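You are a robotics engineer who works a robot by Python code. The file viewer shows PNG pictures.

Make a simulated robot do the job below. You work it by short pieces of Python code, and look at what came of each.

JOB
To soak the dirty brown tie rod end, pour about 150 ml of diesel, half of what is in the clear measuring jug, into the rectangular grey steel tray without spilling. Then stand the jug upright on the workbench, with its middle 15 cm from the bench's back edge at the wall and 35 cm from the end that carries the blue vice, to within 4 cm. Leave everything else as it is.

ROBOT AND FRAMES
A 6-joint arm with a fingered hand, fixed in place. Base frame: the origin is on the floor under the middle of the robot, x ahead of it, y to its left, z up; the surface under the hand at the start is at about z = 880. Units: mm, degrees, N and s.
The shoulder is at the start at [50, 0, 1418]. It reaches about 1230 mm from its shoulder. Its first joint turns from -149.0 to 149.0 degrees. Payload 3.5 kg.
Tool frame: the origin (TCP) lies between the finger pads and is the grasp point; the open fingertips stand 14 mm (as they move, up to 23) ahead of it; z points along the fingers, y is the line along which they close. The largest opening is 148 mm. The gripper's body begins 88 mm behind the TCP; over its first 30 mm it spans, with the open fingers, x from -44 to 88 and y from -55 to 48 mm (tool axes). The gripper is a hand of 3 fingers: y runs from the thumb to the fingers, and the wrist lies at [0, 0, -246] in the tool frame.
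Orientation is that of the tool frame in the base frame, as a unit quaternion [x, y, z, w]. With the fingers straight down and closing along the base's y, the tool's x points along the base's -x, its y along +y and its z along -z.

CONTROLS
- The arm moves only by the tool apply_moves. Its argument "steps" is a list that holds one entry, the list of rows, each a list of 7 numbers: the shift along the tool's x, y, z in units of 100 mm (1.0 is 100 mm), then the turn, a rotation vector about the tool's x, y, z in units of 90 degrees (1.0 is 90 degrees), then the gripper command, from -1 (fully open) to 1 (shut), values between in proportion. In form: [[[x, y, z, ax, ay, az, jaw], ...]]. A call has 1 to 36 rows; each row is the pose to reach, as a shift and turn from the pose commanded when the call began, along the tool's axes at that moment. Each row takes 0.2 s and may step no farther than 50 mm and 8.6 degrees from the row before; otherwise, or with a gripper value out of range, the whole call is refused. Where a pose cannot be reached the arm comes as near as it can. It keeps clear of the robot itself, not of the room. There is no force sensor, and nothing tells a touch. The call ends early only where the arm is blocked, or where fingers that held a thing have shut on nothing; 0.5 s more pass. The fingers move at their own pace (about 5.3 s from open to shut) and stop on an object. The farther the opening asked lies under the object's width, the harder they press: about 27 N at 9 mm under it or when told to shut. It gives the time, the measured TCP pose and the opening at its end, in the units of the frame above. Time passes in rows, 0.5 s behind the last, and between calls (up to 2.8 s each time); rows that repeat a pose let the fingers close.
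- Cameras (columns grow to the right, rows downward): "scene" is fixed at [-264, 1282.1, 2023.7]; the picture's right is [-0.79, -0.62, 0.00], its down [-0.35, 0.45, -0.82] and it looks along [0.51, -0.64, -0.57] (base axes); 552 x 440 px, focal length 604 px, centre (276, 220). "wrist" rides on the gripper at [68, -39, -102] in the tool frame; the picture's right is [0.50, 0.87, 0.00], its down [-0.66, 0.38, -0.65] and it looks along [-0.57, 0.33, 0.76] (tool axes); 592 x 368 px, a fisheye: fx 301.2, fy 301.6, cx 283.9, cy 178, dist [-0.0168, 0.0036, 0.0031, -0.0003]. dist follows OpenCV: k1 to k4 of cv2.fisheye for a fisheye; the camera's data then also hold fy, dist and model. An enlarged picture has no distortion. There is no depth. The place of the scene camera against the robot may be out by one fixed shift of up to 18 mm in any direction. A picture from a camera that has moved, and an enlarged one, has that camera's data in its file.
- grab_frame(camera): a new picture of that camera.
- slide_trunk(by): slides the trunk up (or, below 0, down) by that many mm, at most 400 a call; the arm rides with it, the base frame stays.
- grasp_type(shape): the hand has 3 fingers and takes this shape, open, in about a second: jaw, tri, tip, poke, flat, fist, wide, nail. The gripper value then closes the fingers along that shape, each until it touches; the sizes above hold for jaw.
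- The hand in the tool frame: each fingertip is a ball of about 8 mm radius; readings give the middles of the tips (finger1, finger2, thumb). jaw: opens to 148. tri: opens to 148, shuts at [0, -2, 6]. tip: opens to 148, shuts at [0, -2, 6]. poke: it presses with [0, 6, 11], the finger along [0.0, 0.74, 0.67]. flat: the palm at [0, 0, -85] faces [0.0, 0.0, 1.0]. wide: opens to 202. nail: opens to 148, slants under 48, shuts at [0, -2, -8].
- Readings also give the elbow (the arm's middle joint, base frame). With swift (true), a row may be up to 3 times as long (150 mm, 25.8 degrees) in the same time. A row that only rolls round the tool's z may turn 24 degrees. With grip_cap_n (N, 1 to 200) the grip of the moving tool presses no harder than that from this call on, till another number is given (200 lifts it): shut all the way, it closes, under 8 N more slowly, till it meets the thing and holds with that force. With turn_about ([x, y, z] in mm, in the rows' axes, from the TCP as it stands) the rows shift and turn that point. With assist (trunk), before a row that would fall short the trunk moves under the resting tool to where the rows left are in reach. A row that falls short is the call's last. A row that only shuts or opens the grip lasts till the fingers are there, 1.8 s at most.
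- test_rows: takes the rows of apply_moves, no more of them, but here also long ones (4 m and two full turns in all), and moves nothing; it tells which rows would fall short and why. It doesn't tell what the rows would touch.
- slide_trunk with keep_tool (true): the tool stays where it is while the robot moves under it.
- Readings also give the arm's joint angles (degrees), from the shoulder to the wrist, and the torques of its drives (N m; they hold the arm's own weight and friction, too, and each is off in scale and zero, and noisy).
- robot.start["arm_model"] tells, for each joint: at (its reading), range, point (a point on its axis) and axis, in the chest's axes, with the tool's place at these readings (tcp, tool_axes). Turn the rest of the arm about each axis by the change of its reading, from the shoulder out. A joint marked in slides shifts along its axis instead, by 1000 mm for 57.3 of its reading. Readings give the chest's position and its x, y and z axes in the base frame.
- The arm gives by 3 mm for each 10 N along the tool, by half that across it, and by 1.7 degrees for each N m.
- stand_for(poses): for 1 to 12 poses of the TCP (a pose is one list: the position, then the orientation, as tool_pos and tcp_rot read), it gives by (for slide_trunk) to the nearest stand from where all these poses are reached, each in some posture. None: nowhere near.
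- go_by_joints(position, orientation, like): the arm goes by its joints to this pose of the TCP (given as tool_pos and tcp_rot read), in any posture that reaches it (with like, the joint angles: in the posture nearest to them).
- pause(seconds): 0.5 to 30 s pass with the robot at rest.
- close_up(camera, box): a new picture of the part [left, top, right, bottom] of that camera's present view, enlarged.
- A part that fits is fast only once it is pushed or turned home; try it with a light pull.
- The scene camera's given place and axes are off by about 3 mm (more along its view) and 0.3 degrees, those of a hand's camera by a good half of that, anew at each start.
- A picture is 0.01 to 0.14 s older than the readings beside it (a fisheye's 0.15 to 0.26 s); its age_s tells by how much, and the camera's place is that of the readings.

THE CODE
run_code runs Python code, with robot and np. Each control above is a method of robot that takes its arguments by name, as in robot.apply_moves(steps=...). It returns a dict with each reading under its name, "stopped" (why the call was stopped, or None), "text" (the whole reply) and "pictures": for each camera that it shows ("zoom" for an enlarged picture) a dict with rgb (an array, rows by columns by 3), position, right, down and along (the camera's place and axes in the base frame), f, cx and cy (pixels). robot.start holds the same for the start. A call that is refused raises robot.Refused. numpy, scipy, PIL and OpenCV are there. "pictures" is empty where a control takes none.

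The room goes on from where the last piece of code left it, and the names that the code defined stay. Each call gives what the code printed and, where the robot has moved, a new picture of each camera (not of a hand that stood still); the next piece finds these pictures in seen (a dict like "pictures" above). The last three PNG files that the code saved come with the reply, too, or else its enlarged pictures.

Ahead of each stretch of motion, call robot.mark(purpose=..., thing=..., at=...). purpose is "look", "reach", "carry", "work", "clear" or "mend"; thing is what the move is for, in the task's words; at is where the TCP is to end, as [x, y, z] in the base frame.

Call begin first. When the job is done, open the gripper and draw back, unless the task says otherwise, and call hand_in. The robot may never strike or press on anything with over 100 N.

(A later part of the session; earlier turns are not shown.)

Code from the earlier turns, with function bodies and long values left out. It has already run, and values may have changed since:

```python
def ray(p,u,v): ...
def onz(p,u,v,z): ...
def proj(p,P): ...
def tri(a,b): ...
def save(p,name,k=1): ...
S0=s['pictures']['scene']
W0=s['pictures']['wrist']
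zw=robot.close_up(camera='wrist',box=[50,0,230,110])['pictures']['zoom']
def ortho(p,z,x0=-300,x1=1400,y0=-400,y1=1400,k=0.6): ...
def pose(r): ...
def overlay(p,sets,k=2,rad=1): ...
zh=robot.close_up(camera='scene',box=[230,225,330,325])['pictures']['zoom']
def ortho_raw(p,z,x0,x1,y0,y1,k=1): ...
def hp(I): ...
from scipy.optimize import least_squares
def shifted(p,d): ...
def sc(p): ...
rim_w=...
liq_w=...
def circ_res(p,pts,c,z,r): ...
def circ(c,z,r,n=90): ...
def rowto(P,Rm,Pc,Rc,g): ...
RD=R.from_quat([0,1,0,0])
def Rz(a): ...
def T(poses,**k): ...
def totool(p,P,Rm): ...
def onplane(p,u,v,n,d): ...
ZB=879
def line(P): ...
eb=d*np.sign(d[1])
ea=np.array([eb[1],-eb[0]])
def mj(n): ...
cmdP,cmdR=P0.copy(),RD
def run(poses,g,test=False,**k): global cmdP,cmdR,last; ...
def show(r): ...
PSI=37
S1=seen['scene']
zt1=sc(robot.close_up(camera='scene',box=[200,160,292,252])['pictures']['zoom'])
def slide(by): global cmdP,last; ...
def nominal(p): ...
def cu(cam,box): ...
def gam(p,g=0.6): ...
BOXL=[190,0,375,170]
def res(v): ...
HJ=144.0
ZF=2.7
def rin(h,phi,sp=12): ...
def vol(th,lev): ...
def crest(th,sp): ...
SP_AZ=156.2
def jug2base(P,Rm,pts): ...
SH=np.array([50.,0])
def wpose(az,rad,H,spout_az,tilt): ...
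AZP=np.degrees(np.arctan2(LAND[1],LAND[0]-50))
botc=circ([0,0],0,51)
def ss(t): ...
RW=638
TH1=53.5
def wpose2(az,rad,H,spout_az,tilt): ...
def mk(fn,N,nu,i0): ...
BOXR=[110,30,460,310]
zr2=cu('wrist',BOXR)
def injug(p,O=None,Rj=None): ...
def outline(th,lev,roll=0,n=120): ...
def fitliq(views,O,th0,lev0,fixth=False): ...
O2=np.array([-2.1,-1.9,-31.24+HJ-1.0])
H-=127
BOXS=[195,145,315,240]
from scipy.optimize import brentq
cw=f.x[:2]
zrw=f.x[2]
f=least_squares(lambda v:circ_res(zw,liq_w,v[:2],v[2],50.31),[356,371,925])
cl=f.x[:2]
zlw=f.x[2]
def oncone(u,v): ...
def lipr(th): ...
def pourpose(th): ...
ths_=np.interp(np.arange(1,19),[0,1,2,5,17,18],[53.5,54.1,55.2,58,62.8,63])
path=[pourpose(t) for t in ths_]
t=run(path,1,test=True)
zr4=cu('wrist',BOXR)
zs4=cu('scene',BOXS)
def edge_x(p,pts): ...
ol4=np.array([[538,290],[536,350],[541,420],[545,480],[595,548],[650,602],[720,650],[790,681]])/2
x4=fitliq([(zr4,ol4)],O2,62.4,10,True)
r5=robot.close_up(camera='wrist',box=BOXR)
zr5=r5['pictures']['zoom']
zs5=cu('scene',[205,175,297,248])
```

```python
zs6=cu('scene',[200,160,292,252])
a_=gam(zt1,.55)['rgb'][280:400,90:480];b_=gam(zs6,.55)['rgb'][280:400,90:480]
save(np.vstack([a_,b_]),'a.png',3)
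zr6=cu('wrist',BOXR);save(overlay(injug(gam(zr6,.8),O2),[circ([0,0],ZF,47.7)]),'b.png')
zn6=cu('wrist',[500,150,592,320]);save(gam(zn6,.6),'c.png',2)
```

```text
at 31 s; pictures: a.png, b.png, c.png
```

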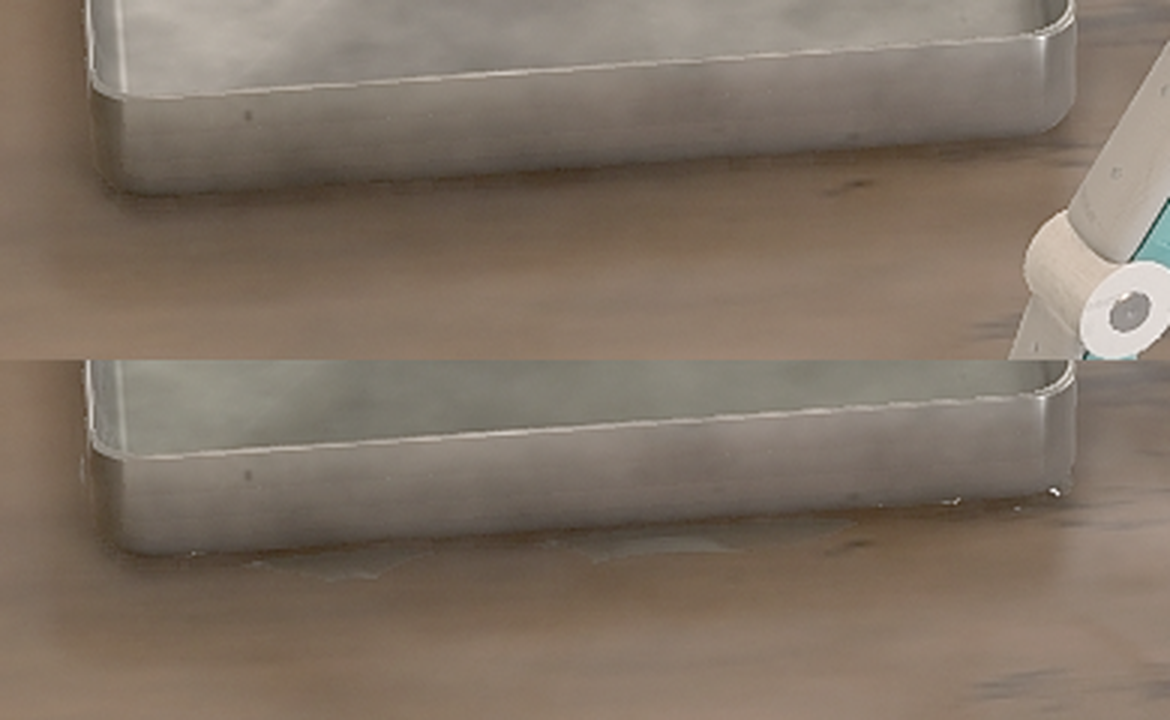

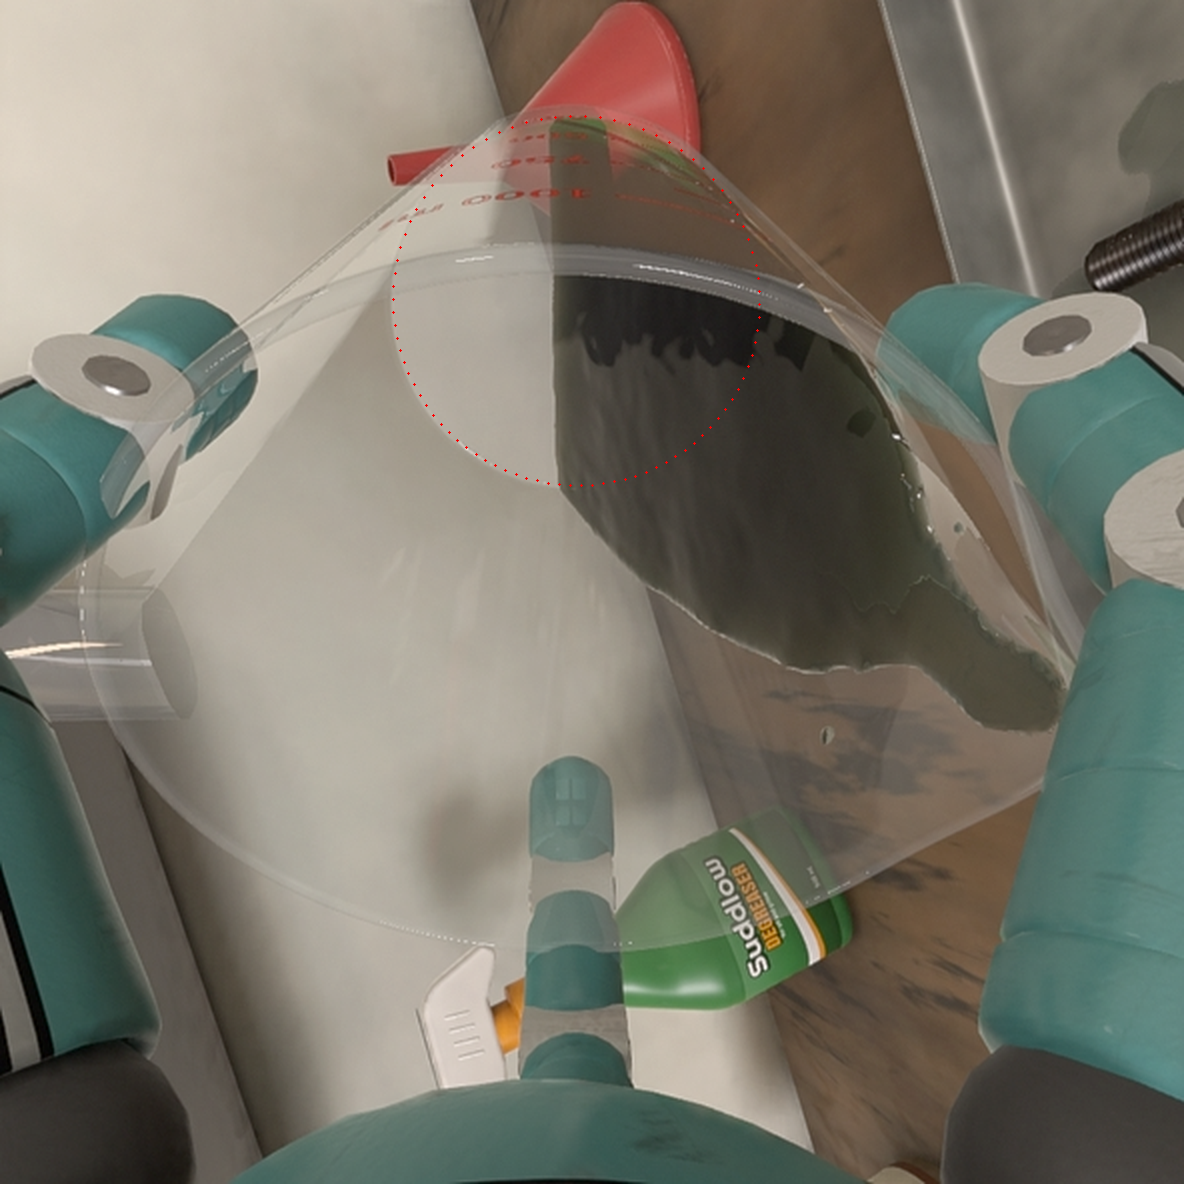

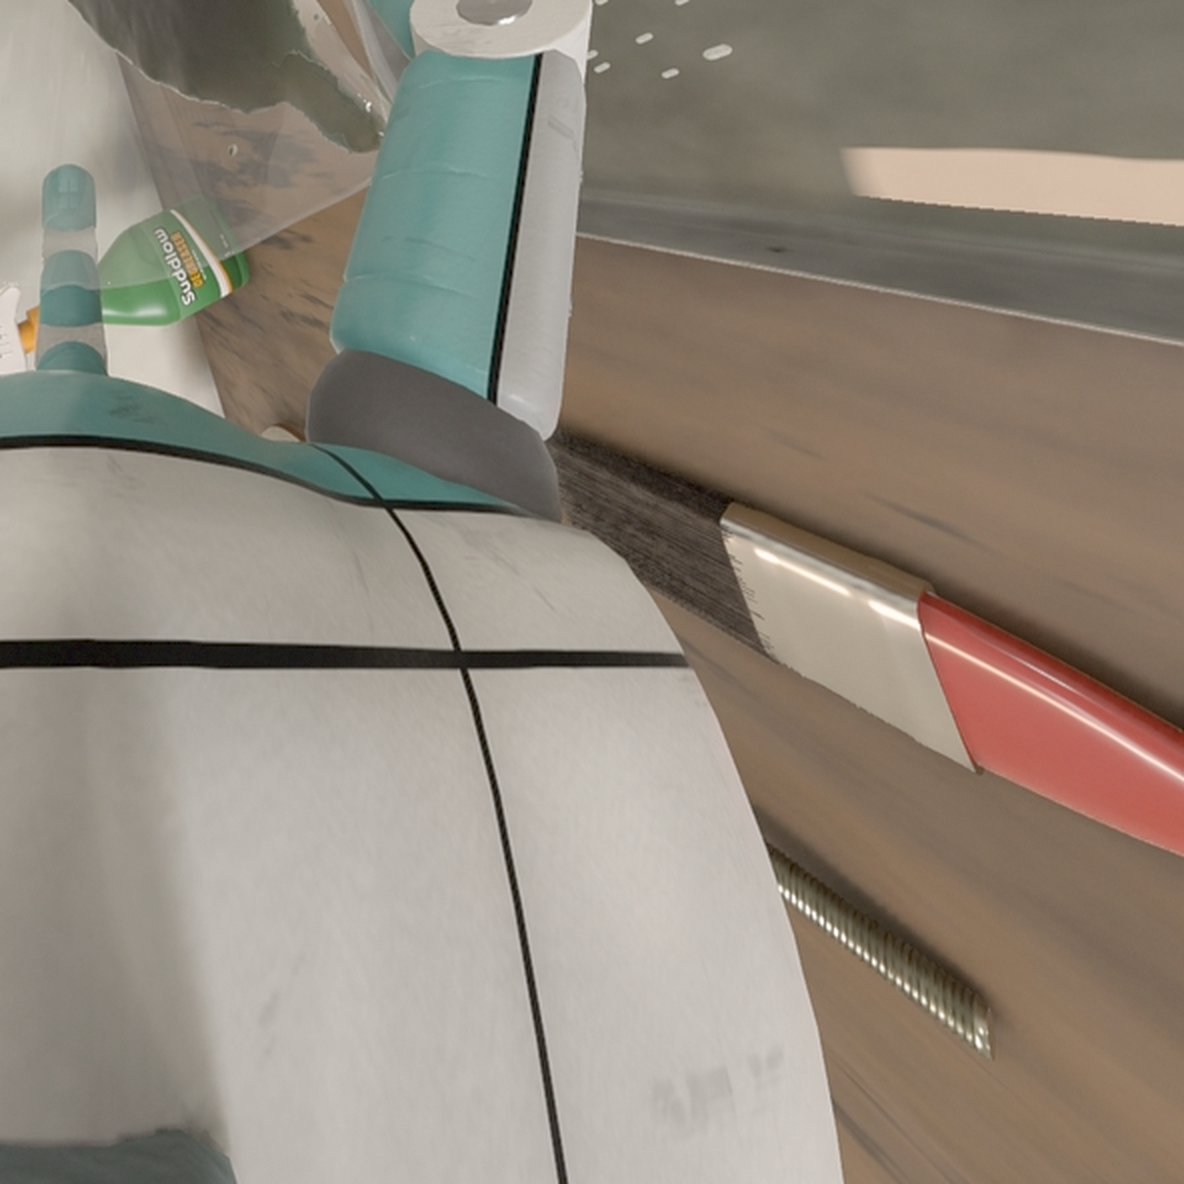

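```python
def read_edge(p):
    g=p['rgb'].astype(float).mean(2);pts=[]
    for v in range(150,228,4):
        row=g[v-1:v+2,235:370].mean(0);d=row[:-2]-row[2:];k=int(d.argmax());w=np.clip(d[max(k-2,0):k+3],0,None)
        pts.append((235+1.5+(w*np.arange(max(k-2,0),k+3)).sum()/w.sum(),v+.5))
    return np.median(edge_x(p,pts))
def Vread(p,th):
    t=np.radians(th);xb=read_edge(p);return xb,vol(th,ZF*np.cos(t)-xb*np.sin(t))
print('ref',Vread(zr2,52.9),Vread(zr4,62.4),Vread(zr5,62.4),Vread(zr6,62.4))
def cap(th): t=np.radians(th);return vol(th,118*np.cos(t)-55.6*np.sin(t)+0.7)
print([(th,round(cap(th))) for th in(62.4,66,68,69,70,71,72)])
THF=min(brentq(lambda th:cap(th)-140,63,76)+0.6,70.5);print(THF)
n=16;u=np.arange(1,n+1)/n;ths_=63+(THF-63)*(0.5*u+0.5*(3*u**2-2*u**3))
path=[pourpose(t) for t in ths_]
t=run(path,1,test=True);print(t);assert t.startswith('every')
robot.mark(purpose='work',thing='pour diesel from the clear measuring jug into the grey steel tray',at=[float(x) for x in path[-1][0]])
run(path,1)
zr7=cu('wrist',BOXR);print(Vread(zr7,THF-.6));save(overlay(injug(gam(zr7,.8),O2),[circ([0,0],ZF,47.7)]),'a.png')
zs7=cu('scene',[180,135,315,245]);save(zs7,'c.png',2)
```

```text
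ref (np.float64(-24.251700135670426), np.float64(279.7113496772353)) (np.float64(-10.338111851729352), np.float64(262.65843055056934)) (np.float64(-6.783758727672992), np.float64(225.0761316015652)) (np.float64(-5.994101028416529), np.float64(217.2148246407678))
[(62.4, 212), (66, 166), (68, 142), (69, 131), (70, 120), (71, 109), (72, 99)]
68.78144096201267
every row is in reach
{'stopped': None, 'time': 38.1, 'tool_pos': [887.1, 63.4, 1090.0], 'tcp_rot': [-0.444, 0.697, -0.266, 0.496], 'opening': 110.3, 'fingertips': [[52.1, 27.8, 6.8], [-58.9, 31.3, 6.5], [-0.1, -61.5, 6.0]], 'joint angles': [-4.4, 0.0, 5.1, 4.7, -0.5, -21.4, -150.3], 'joint torques': [0.42, -0.02, -0.04, -0.17, 0.0, 1.73, -0.06], 'chest position': [0.0, 0.3, 1178.2]}
(np.float64(6.106233940758826), np.float64(164.59404939169193))
at 39 s; pictures: scene, wrist, a.png, c.png
```

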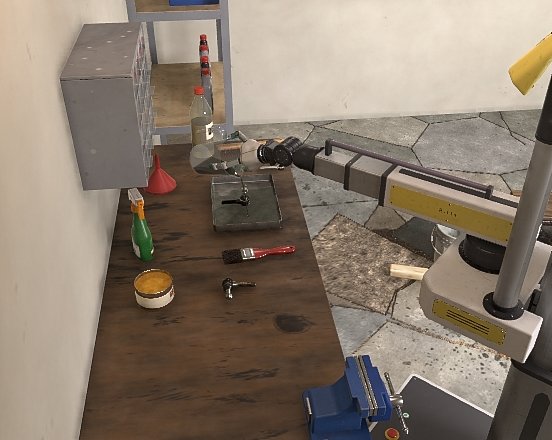

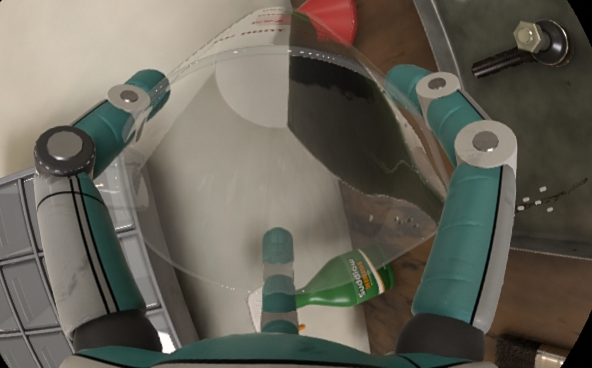

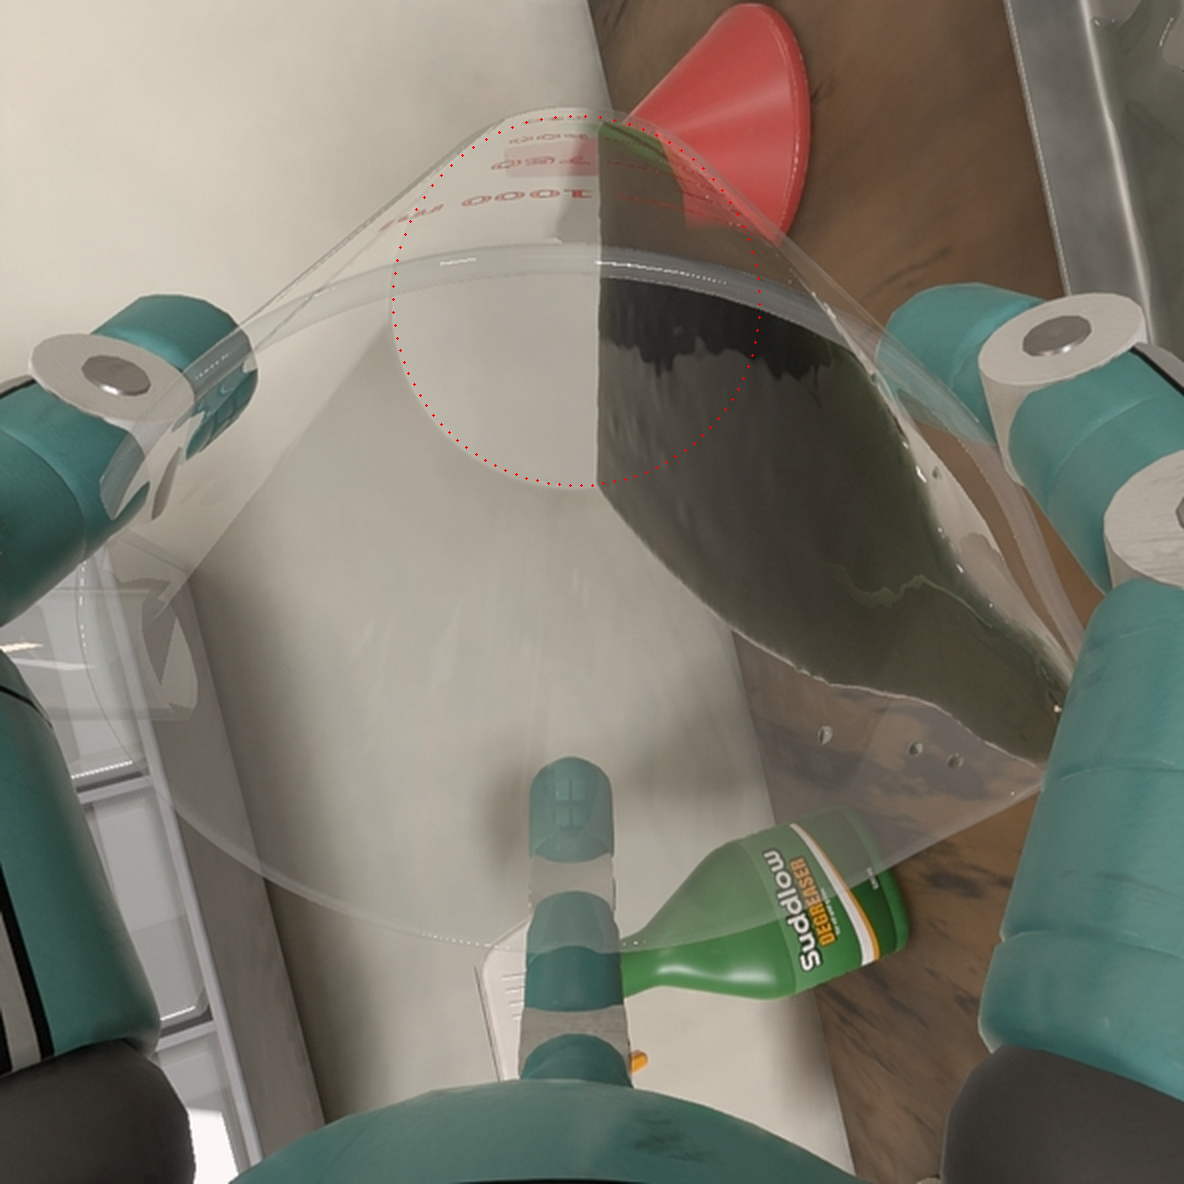

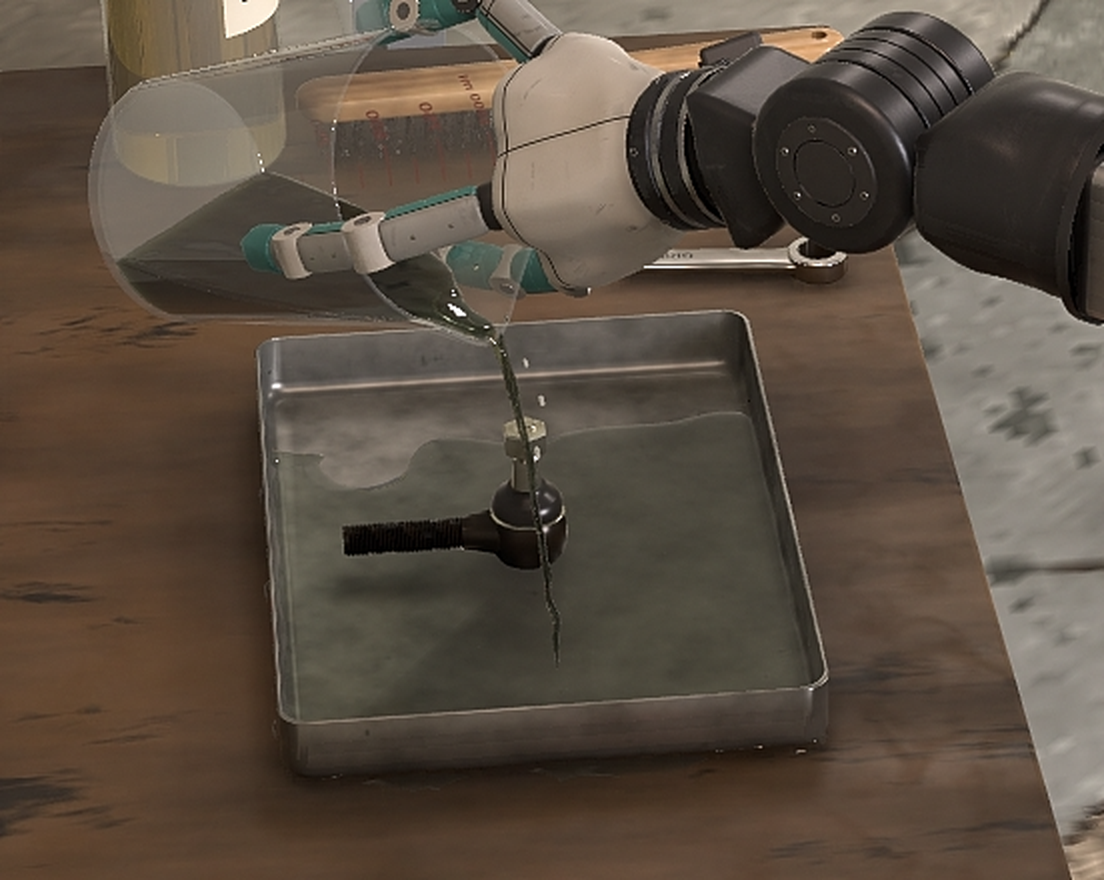

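```python
back=[pourpose(THF+(55-THF)*u) for u in mj(8)]
for i in range(14):
    z_=cu('wrist',BOXR);xb,V=Vread(z_,THF-.6);print(round(xb,1),round(V))
    if V<=142: break
robot.mark(purpose='work',thing='end the pour: tip the clear measuring jug back',at=[float(x) for x in back[-1][0]])
run(back,1)
zr8=cu('wrist',BOXR);print(Vread(zr8,54.4));save(overlay(injug(gam(zr8,.8),O2),[circ([0,0],ZF,47.7)]),'a.png')
zs8=cu('scene',[180,135,315,245]);save(zs8,'c.png',2)
```

```text
8.9 138
{'stopped': None, 'time': 43.9, 'tool_pos': [885.8, 63.1, 1037.4], 'tcp_rot': [-0.477, 0.748, -0.219, 0.406], 'opening': 110.3, 'fingertips': [[52.1, 27.8, 6.8], [-58.9, 31.3, 6.5], [-0.1, -61.5, 6.0]], 'joint angles': [-4.4, 0.0, 5.8, 5.4, -0.3, -35.0, -150.5], 'joint torques': [-0.02, 0.01, 0.2, 0.05, -0.02, 1.53, -0.02], 'chest position': [0.0, 0.3, 1177.9]}
(np.float64(-5.552220095098172), np.float64(148.0426156349414))
at 44 s; pictures: scene, wrist, a.png, c.png
```

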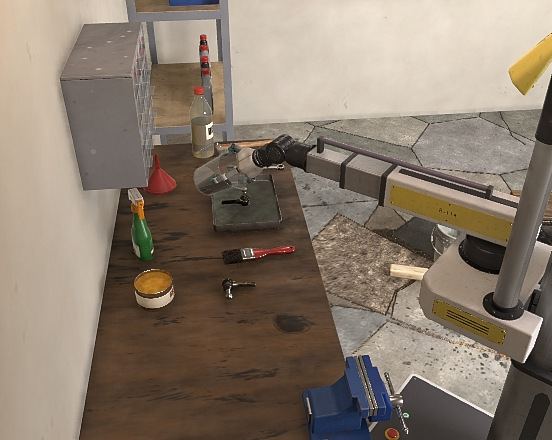

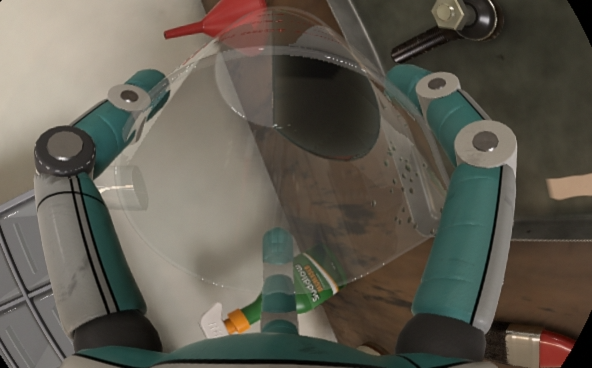

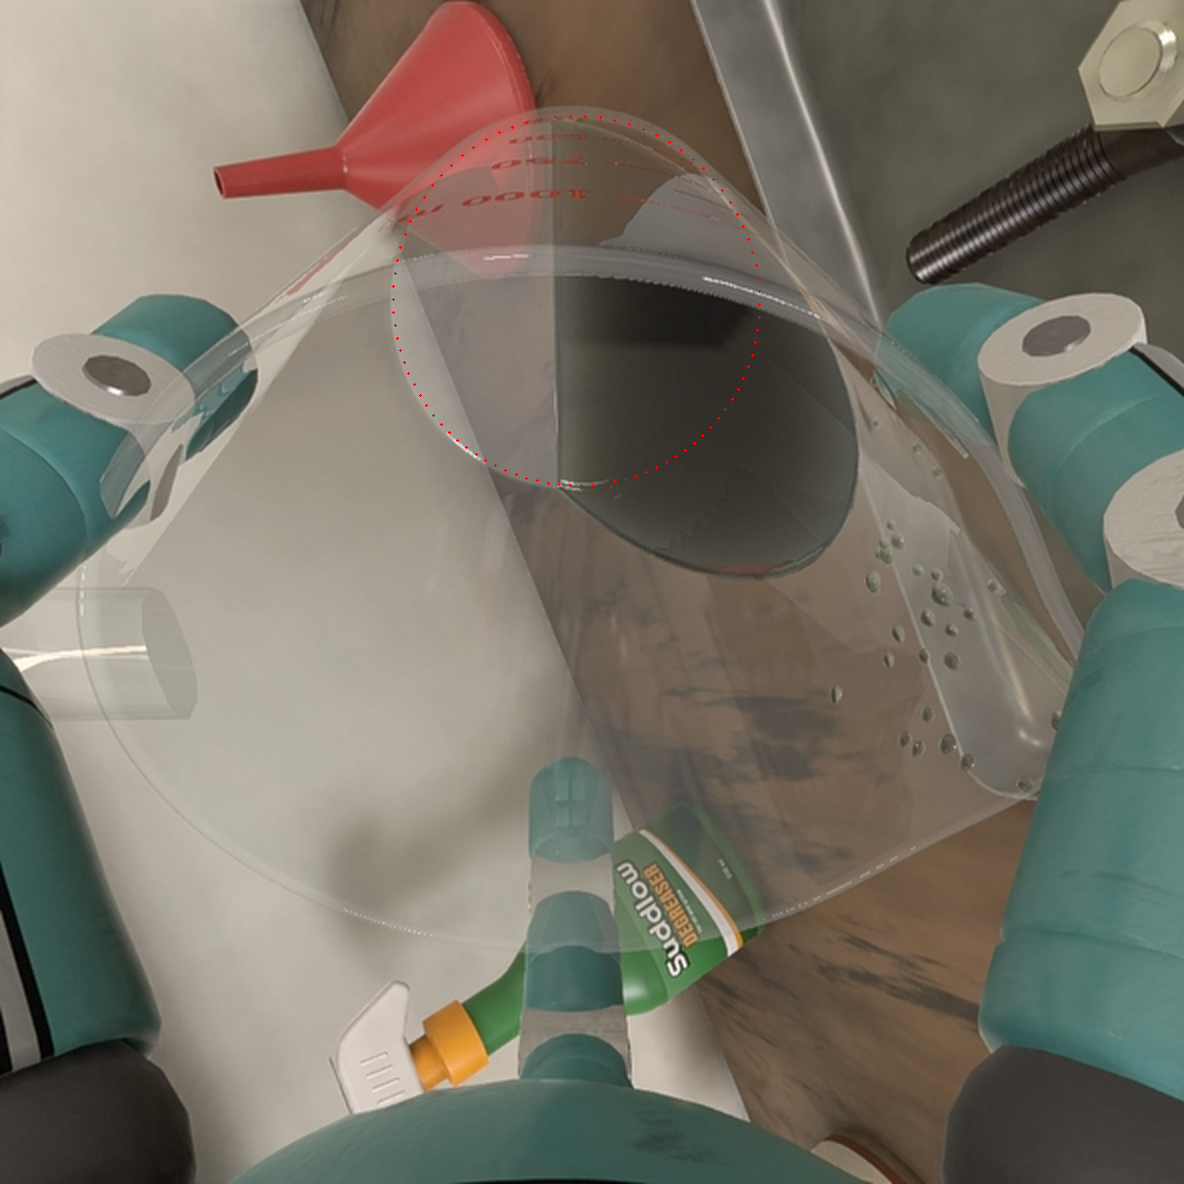

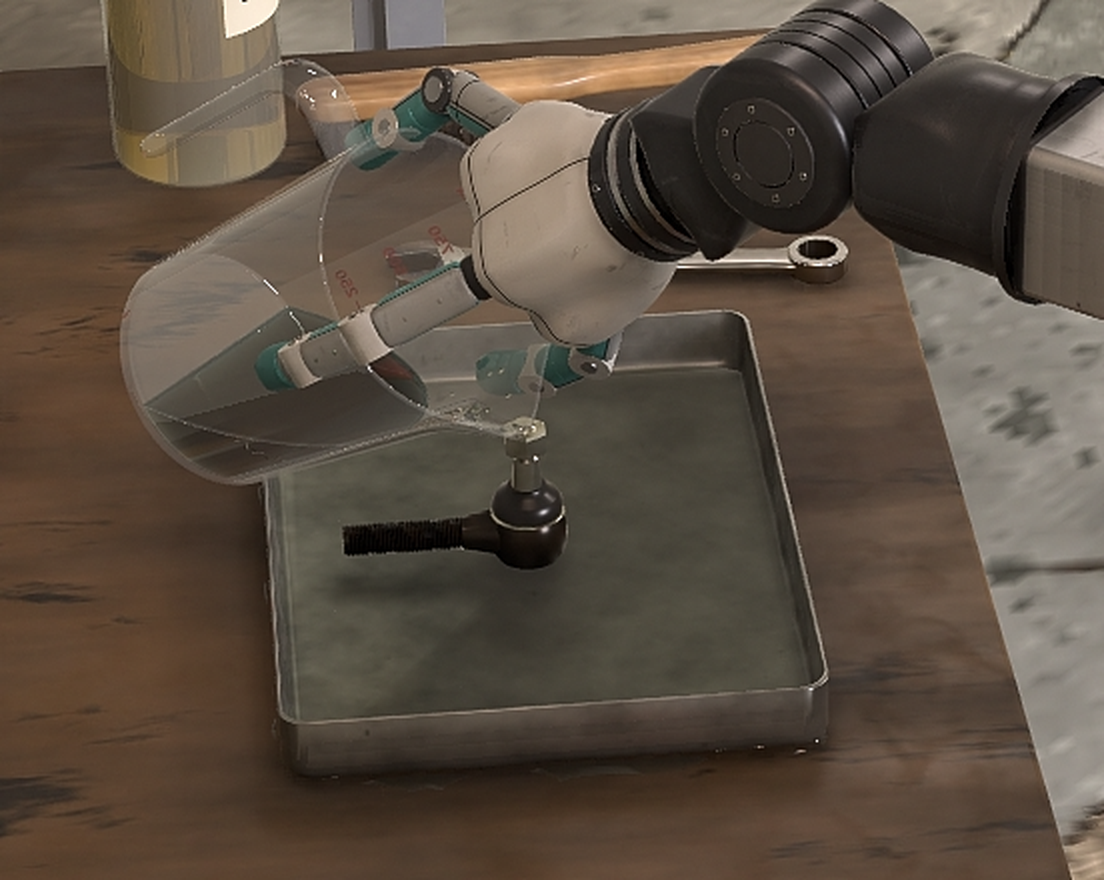

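```python
ol8=np.array([[554,290],[556,380],[558,470],[590,513],[640,547],[700,571],[760,578],[810,563],[843,525],[858,460],[851,395],[835,350]])/2
x8=fitliq([(zr8,ol8)],O2,54.4,6);x8b=fitliq([(zr8,ol8)],O2,54.4,6,True)
print('clean rod nut',tri((sc(zh),104/2,640/2),(zw,755/2,1100/2)))
print('tin top',tri((sc(S0),384/2.5,704/2.5),(W0,419/2.5,604/2.5)))
zs9=cu('scene',[200,160,292,252]);save(zs9,'c.png',2)
GOAL=ea*(1045.5-150)+eb*(393-350);print(GOAL)
```

```text
tilt,lev,roll [54.19  5.83  1.17] rms 0.46 V 145
tilt,lev,roll [54.4   5.59  1.25] rms 0.48 V 144
clean rod nut (array([603.47, 387.32, 886.95]), [array([-0.14, -0.04]), array([ 0.11, -0.08])])
tin top (array([763.79, 509.72, 941.82]), [array([0.01, 0.2 ]), array([-0.14,  0.19])])
[597.08 668.77]
at 44 s; pictures: c.png
```

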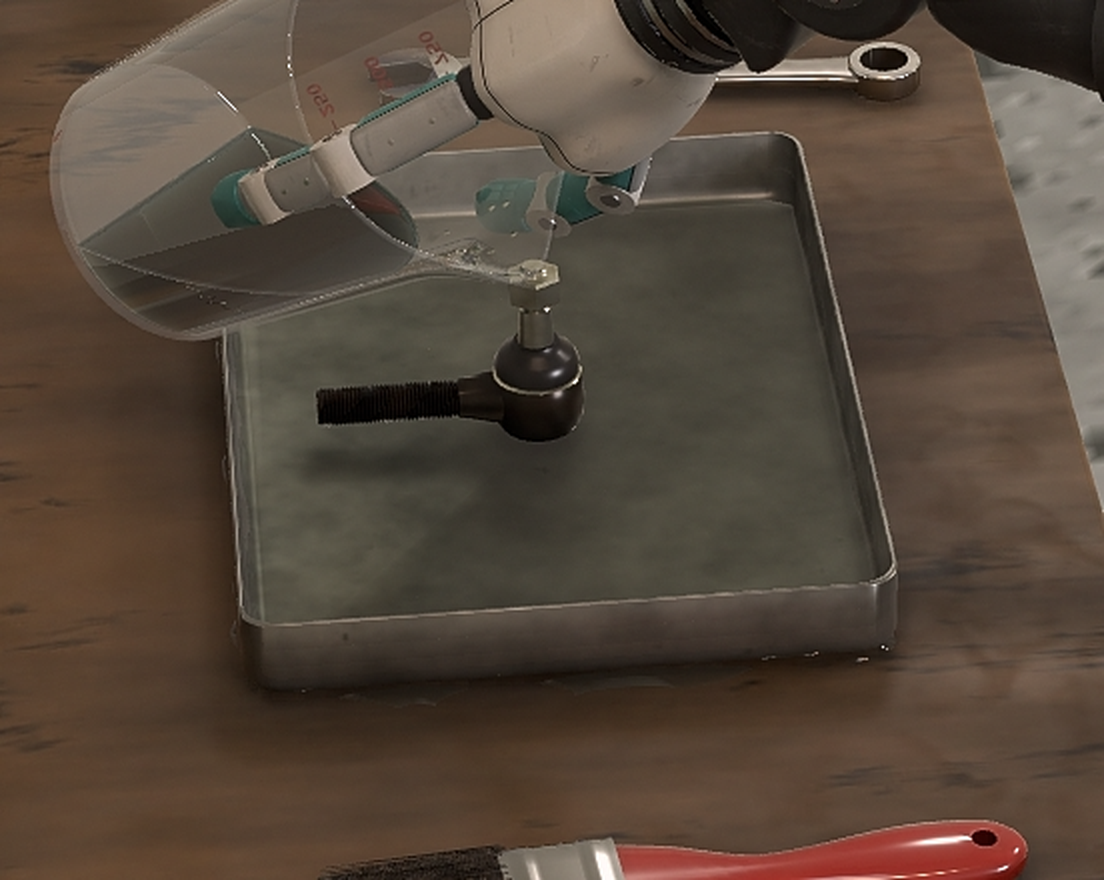

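```python
Wc=(cmdP-cmdR.apply([0,0,245.6]))[:2]
Hn=H+127
Rf=Rz(PSI+AZP+180-SP_AZ)*RD
Wg=GOAL-Rf.apply([-2.0,-1.0,0])[:2]
def mk2(N,nt,i0):
    out=[]
    for i in range(1,N+1):
        u=ss((i-i0)/(N-i0));w=ss(i/nt);Wp=Wc+(Wg-Wc)*u-SH
        out.append(wpose2(np.degrees(np.arctan2(Wp[1],Wp[0])),np.linalg.norm(Wp),Hn,AZP+180,55*(1-w)))
    return out
path=mk2(30,17,3)
print(max(np.linalg.norm(a[0]-b[0]) for a,b in zip(path,path[1:])),max(np.degrees((a[1].inv()*b[1]).magnitude()) for a,b in zip(path,path[1:])))
allb=np.vstack([jug2base(P,Rm,botc) for P,Rm in path])
clr=dict(low=allb[:,2].min(),tin=np.linalg.norm(allb[:,:2]-[764,510],axis=1).min()-52,rod=np.linalg.norm(allb-[880,-2,945],axis=1).min());print(clr)
assert clr['low']>935 and clr['tin']>25 and clr['rod']>30
robot.mark(purpose='carry',thing='clear measuring jug',at=[float(x) for x in cmdP+[0,0,127]])
slide(127);H=Hn
t=run(path,1,test=True);print(t);assert t.startswith('every')
robot.mark(purpose='carry',thing='clear measuring jug',at=[float(x) for x in path[-1][0]])
run(path,1)
zl9=cu('wrist',BOXL);save(overlay(nominal(gam(zl9)),[circ([-1.26,-.91],68.36,50.31),circ([-1.15,-.54],-31.41,59.72,360)]),'a.png')
zs10=cu('scene',[90,230,240,390]);save(overlay(zs10,[jug2base(cmdP,cmdR,circ([0,0],0,50.3,40)),circ(GOAL,880,50.3,40)]),'c.png')
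```

```text
43.25057828355092 6.102019799480949
{'low': np.float64(940.9470744907851), 'tin': np.float64(41.269538418405574), 'rod': np.float64(69.92899836391223)}
{'stopped': None, 'time': 46.0, 'tool_pos': [885.7, 63.7, 1163.9], 'tcp_rot': [-0.477, 0.748, -0.22, 0.407], 'opening': 110.3, 'fingertips': [[52.1, 27.8, 6.8], [-58.9, 31.3, 6.5], [-0.1, -61.5, 6.0]], 'joint angles': [-4.4, 0.0, 5.8, 5.4, -0.3, -34.9, -150.5], 'joint torques': [-0.44, -0.04, -0.19, -0.27, -0.08, 1.52, 0.01], 'chest position': [0.7, 0.8, 1305.2]}
would fall short: row 16 (row 16: the arm can't take that pose from this posture; short by 11.0 mm and 0.0 degrees; another posture of the arm reaches the last pose; with assist the robot looks for a place from which the rows are in reach)
Traceback (most recent call last):
  File "code33", line 19, in <module>
    t=run(path,1,test=True);print(t);assert t.startswith('every')
                                            ~~~~~~~~~~~~^^^^^^^^^
AssertionError
at 46 s; pictures: scene, wrist
```

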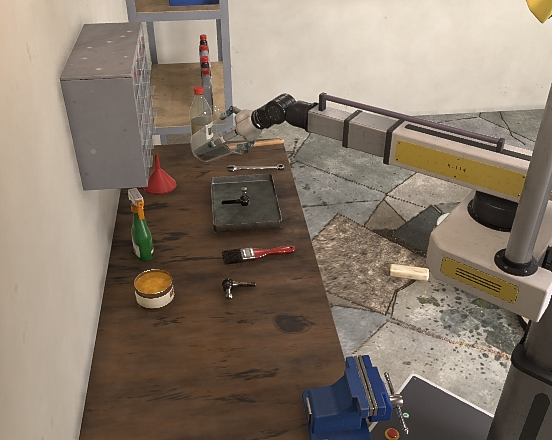

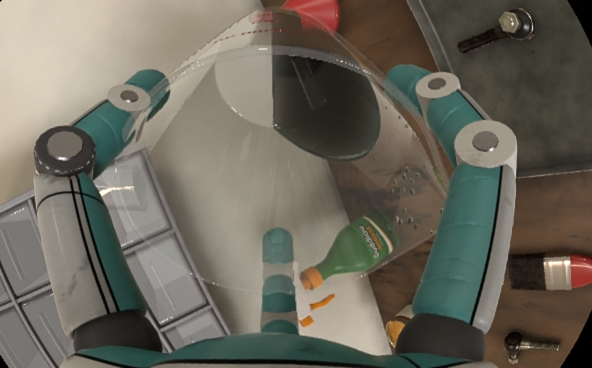

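```python
ok=None
for a_ in((31,18,4),(32,18,5),(30,16,4),(33,17,6),(29,18,3),(34,16,7),(34,20,8)):
    pth=mk2(*a_);allb=np.vstack([jug2base(P,Rm,botc) for P,Rm in pth])
    clr=dict(low=allb[:,2].min(),tin=np.linalg.norm(allb[:,:2]-[764,510],axis=1).min()-52,rod=np.linalg.norm(allb-[880,-2,945],axis=1).min())
    st=max(np.linalg.norm(a[0]-b[0]) for a,b in zip(pth,pth[1:]))
    t=run(pth,1,test=True);print(a_,round(st),{k:round(v) for k,v in clr.items()},t[:60])
    if t.startswith('every') and st<49 and clr['low']>935 and clr['tin']>25 and clr['rod']>30: ok=pth;break
assert ok
path=ok
robot.mark(purpose='carry',thing='clear measuring jug',at=[float(x) for x in path[-1][0]])
run(path,1);print(cmdP)
zl9=cu('wrist',BOXL);save(overlay(nominal(gam(zl9)),[circ([-1.26,-.91],68.36,50.31),circ([-1.15,-.54],-31.41,59.72,360)]),'a.png')
zs10=cu('scene',[90,230,240,390]);save(overlay(zs10,[jug2base(cmdP,cmdR,circ([0,0],0,50.3,40)),circ(GOAL,880,50.3,40)]),'c.png')
```

```text
(31, 18, 4) 43 {'low': 941, 'tin': 41, 'rod': 63} every row is in reach
{'stopped': None, 'time': 52.9, 'tool_pos': [595.7, 667.6, 1059.7], 'tcp_rot': [-0.539, 0.842, 0.0, 0.0], 'opening': 110.0, 'fingertips': [[52.4, 27.8, 6.6], [-58.9, 31.3, 6.5], [-0.1, -61.5, 6.0]], 'joint angles': [-50.8, 0.0, 12.2, 11.9, 0.0, -89.9, -104.3], 'joint torques': [-0.32, -0.07, 0.12, 0.09, -0.03, 0.01, 0.03], 'chest position': [-0.4, 1.2, 1307.7]}
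[ 595.34  667.38 1058.9 ]
at 53 s; pictures: scene, wrist, a.png, c.png
```

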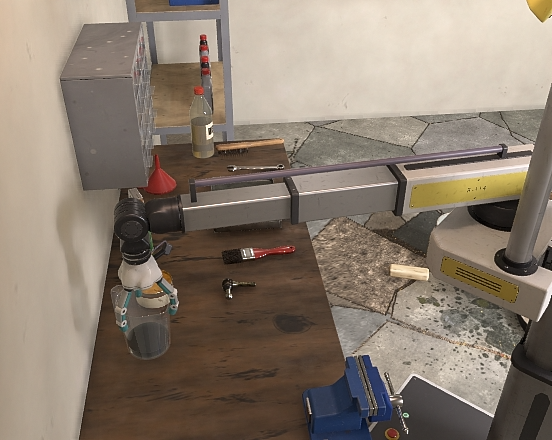

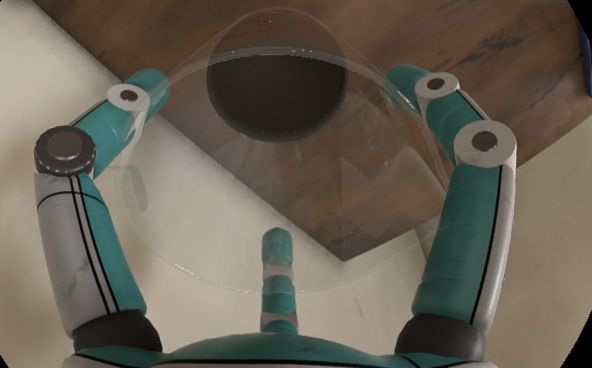

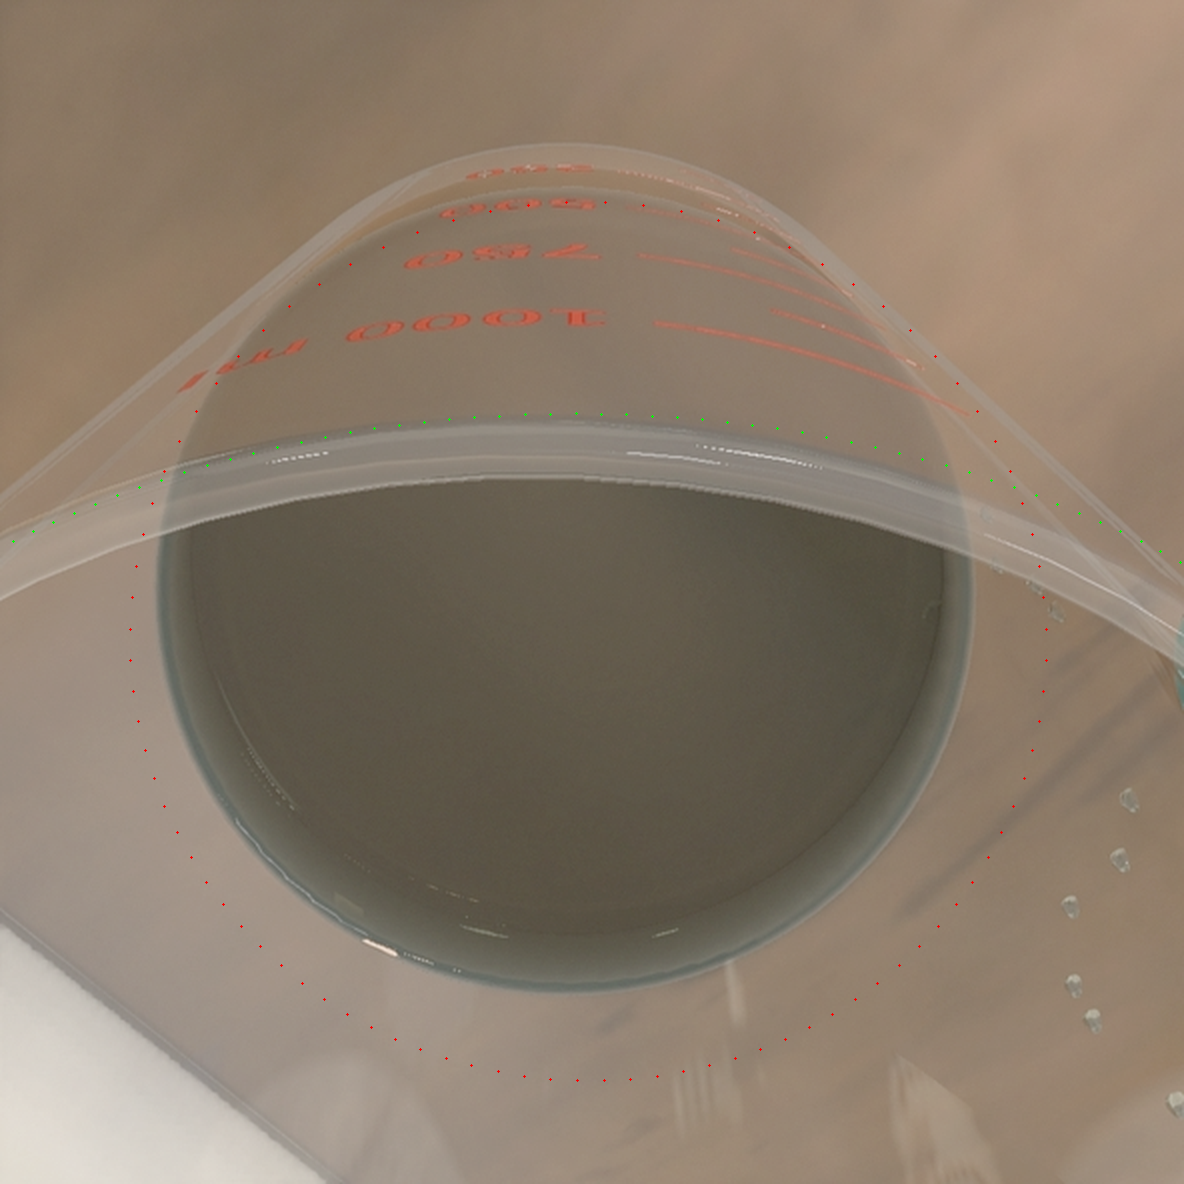

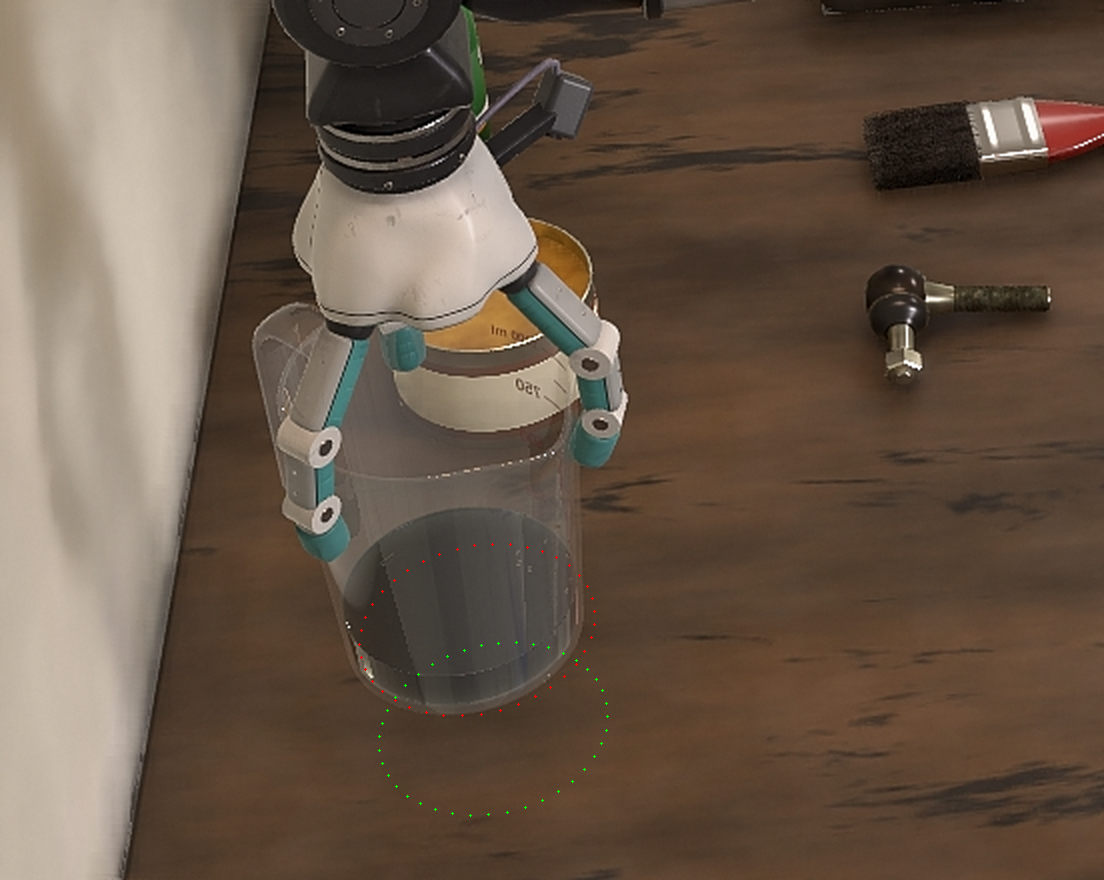

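```python
W5=seen['wrist']
liq9=np.array([[156,600],[165,500],[200,400],[300,272],[440,200],[565,186],[950,460],[974,600],[958,715],[900,835],[800,928],[690,978],[570,994],[440,974],[330,923],[230,830],[175,715]])/2
g=least_squares(lambda v:circ_res(nominal(zl9),liq9,v[:2],v[2],50.31-0.068*(v[2]-68.36)),[0,0,88]);print(g.x,np.abs(g.fun).max())
drop=g.x[2]-68.36;print('drop',drop,'poured',vol(0,42)-vol(0,42-drop))
cj=(cmdP+cmdR.apply([g.x[0],g.x[1],114.5]))[:2]
for nm,u,v in(('corner',344,261),('back',20,0),('back',200,150),('end',400,237),('end',560,139)):
    X=onz(W5,u,v,ZB)[:2];print(nm,round((X-cj)@ea),round((X-cj)@eb))
assert 125<vol(0,42)-vol(0,42-drop)<175
robot.mark(purpose='carry',thing='clear measuring jug',at=[float(x) for x in cmdP+[0,0,-65.5]])
slide(-65.5)
zs11=cu('scene',[90,240,240,400]);save(overlay(zs11,[circ(GOAL,880,50.3,40)]),'c.png')
```

```text
[-3.22 -3.12 87.03] 0.5925226197698166
drop 18.670362837316233 poured 145.3482390149526
corner 150 343
back 161 -271
back 154 32
end 44 351
end -277 350
{'stopped': None, 'time': 54.3, 'tool_pos': [595.5, 668.2, 994.4], 'tcp_rot': [-0.539, 0.842, 0.0, -0.001], 'opening': 109.7, 'fingertips': [[50.3, 27.5, 7.0], [-59.1, 31.4, 5.7], [-0.1, -61.5, 6.0]], 'joint angles': [-50.8, 0.0, 12.2, 11.9, 0.0, -89.9, -104.3], 'joint torques': [0.36, -0.01, -0.45, -0.55, 0.03, 0.1, -0.01], 'chest position': [0.3, 0.0, 1240.8]}
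at 54 s; pictures: scene, wrist, c.png
```

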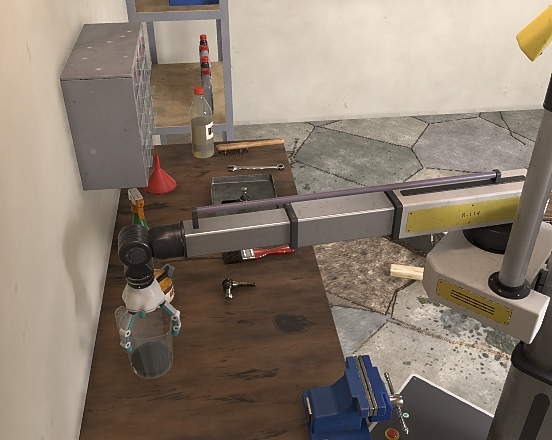

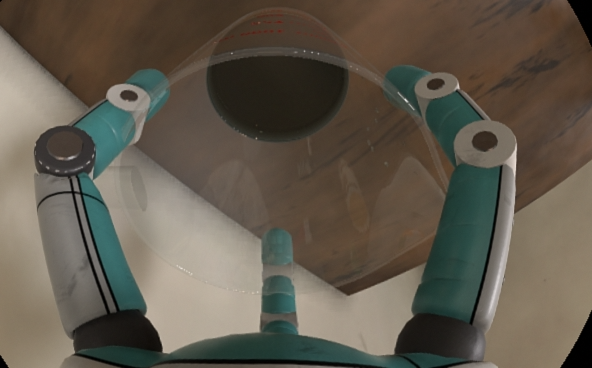

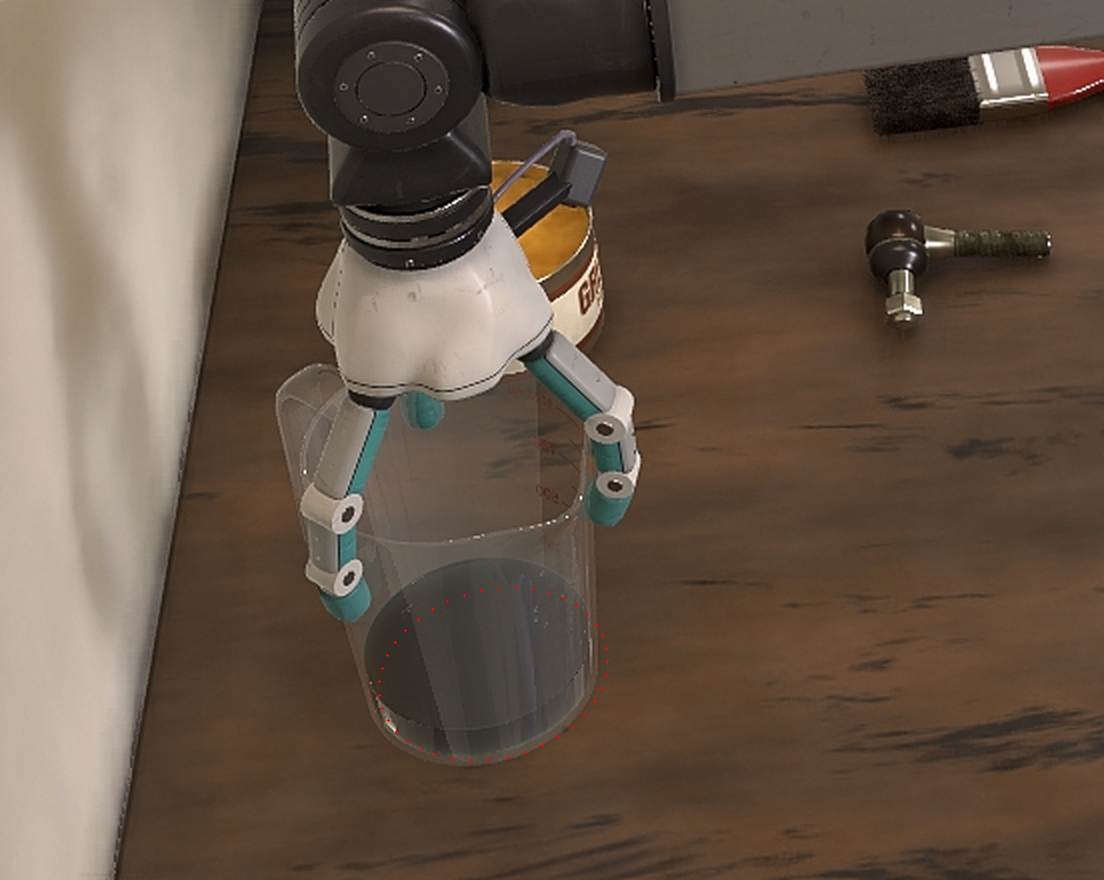

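```python
robot.mark(purpose='clear',thing='clear measuring jug',at=[float(x) for x in cmdP+[0,0,160]])
run([(cmdP,cmdR)],-1)
assert last['opening']>142
slide(160)
zs12=cu('scene',[95,290,205,390]);save(overlay(zs12,[circ(GOAL,880,50.3,40)]),'a.png')
zs13=cu('scene',[200,160,292,252]);save(zs13,'b.png',2)
Sf=robot.grab_frame(camera='scene')['pictures']['scene'];save(np.hstack([S1['rgb'][100:,60:420],Sf['rgb'][100:,60:420]]),'c.png',2)
```

```text
{'stopped': None, 'time': 55.9, 'tool_pos': [596.0, 668.8, 993.3], 'tcp_rot': [-0.539, 0.842, 0.001, 0.001], 'opening': 146.9, 'fingertips': [[71.4, 41.3, 6.5], [-72.2, 42.3, 6.4], [0.0, -82.3, 5.6]], 'joint angles': [-50.8, 0.0, 12.2, 11.9, 0.0, -89.8, -104.3], 'joint torques': [0.03, -0.04, 0.02, -0.05, -0.08, -0.03, -0.01], 'chest position': [-0.3, 1.1, 1239.6]}
{'stopped': None, 'time': 58.2, 'tool_pos': [593.5, 668.6, 1154.3], 'tcp_rot': [-0.539, 0.842, 0.001, 0.001], 'opening': 147.0, 'fingertips': [[71.4, 41.3, 6.5], [-71.9, 40.4, 6.2], [0.0, -82.3, 5.6]], 'joint angles': [-50.8, 0.0, 12.2, 11.9, 0.0, -89.8, -104.3], 'joint torques': [-0.17, -0.02, 0.06, 0.08, -0.02, -0.01, 0.0], 'chest position': [0.3, -0.4, 1399.4]}
at 58 s; pictures: scene, wrist, a.png, b.png, c.png
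```

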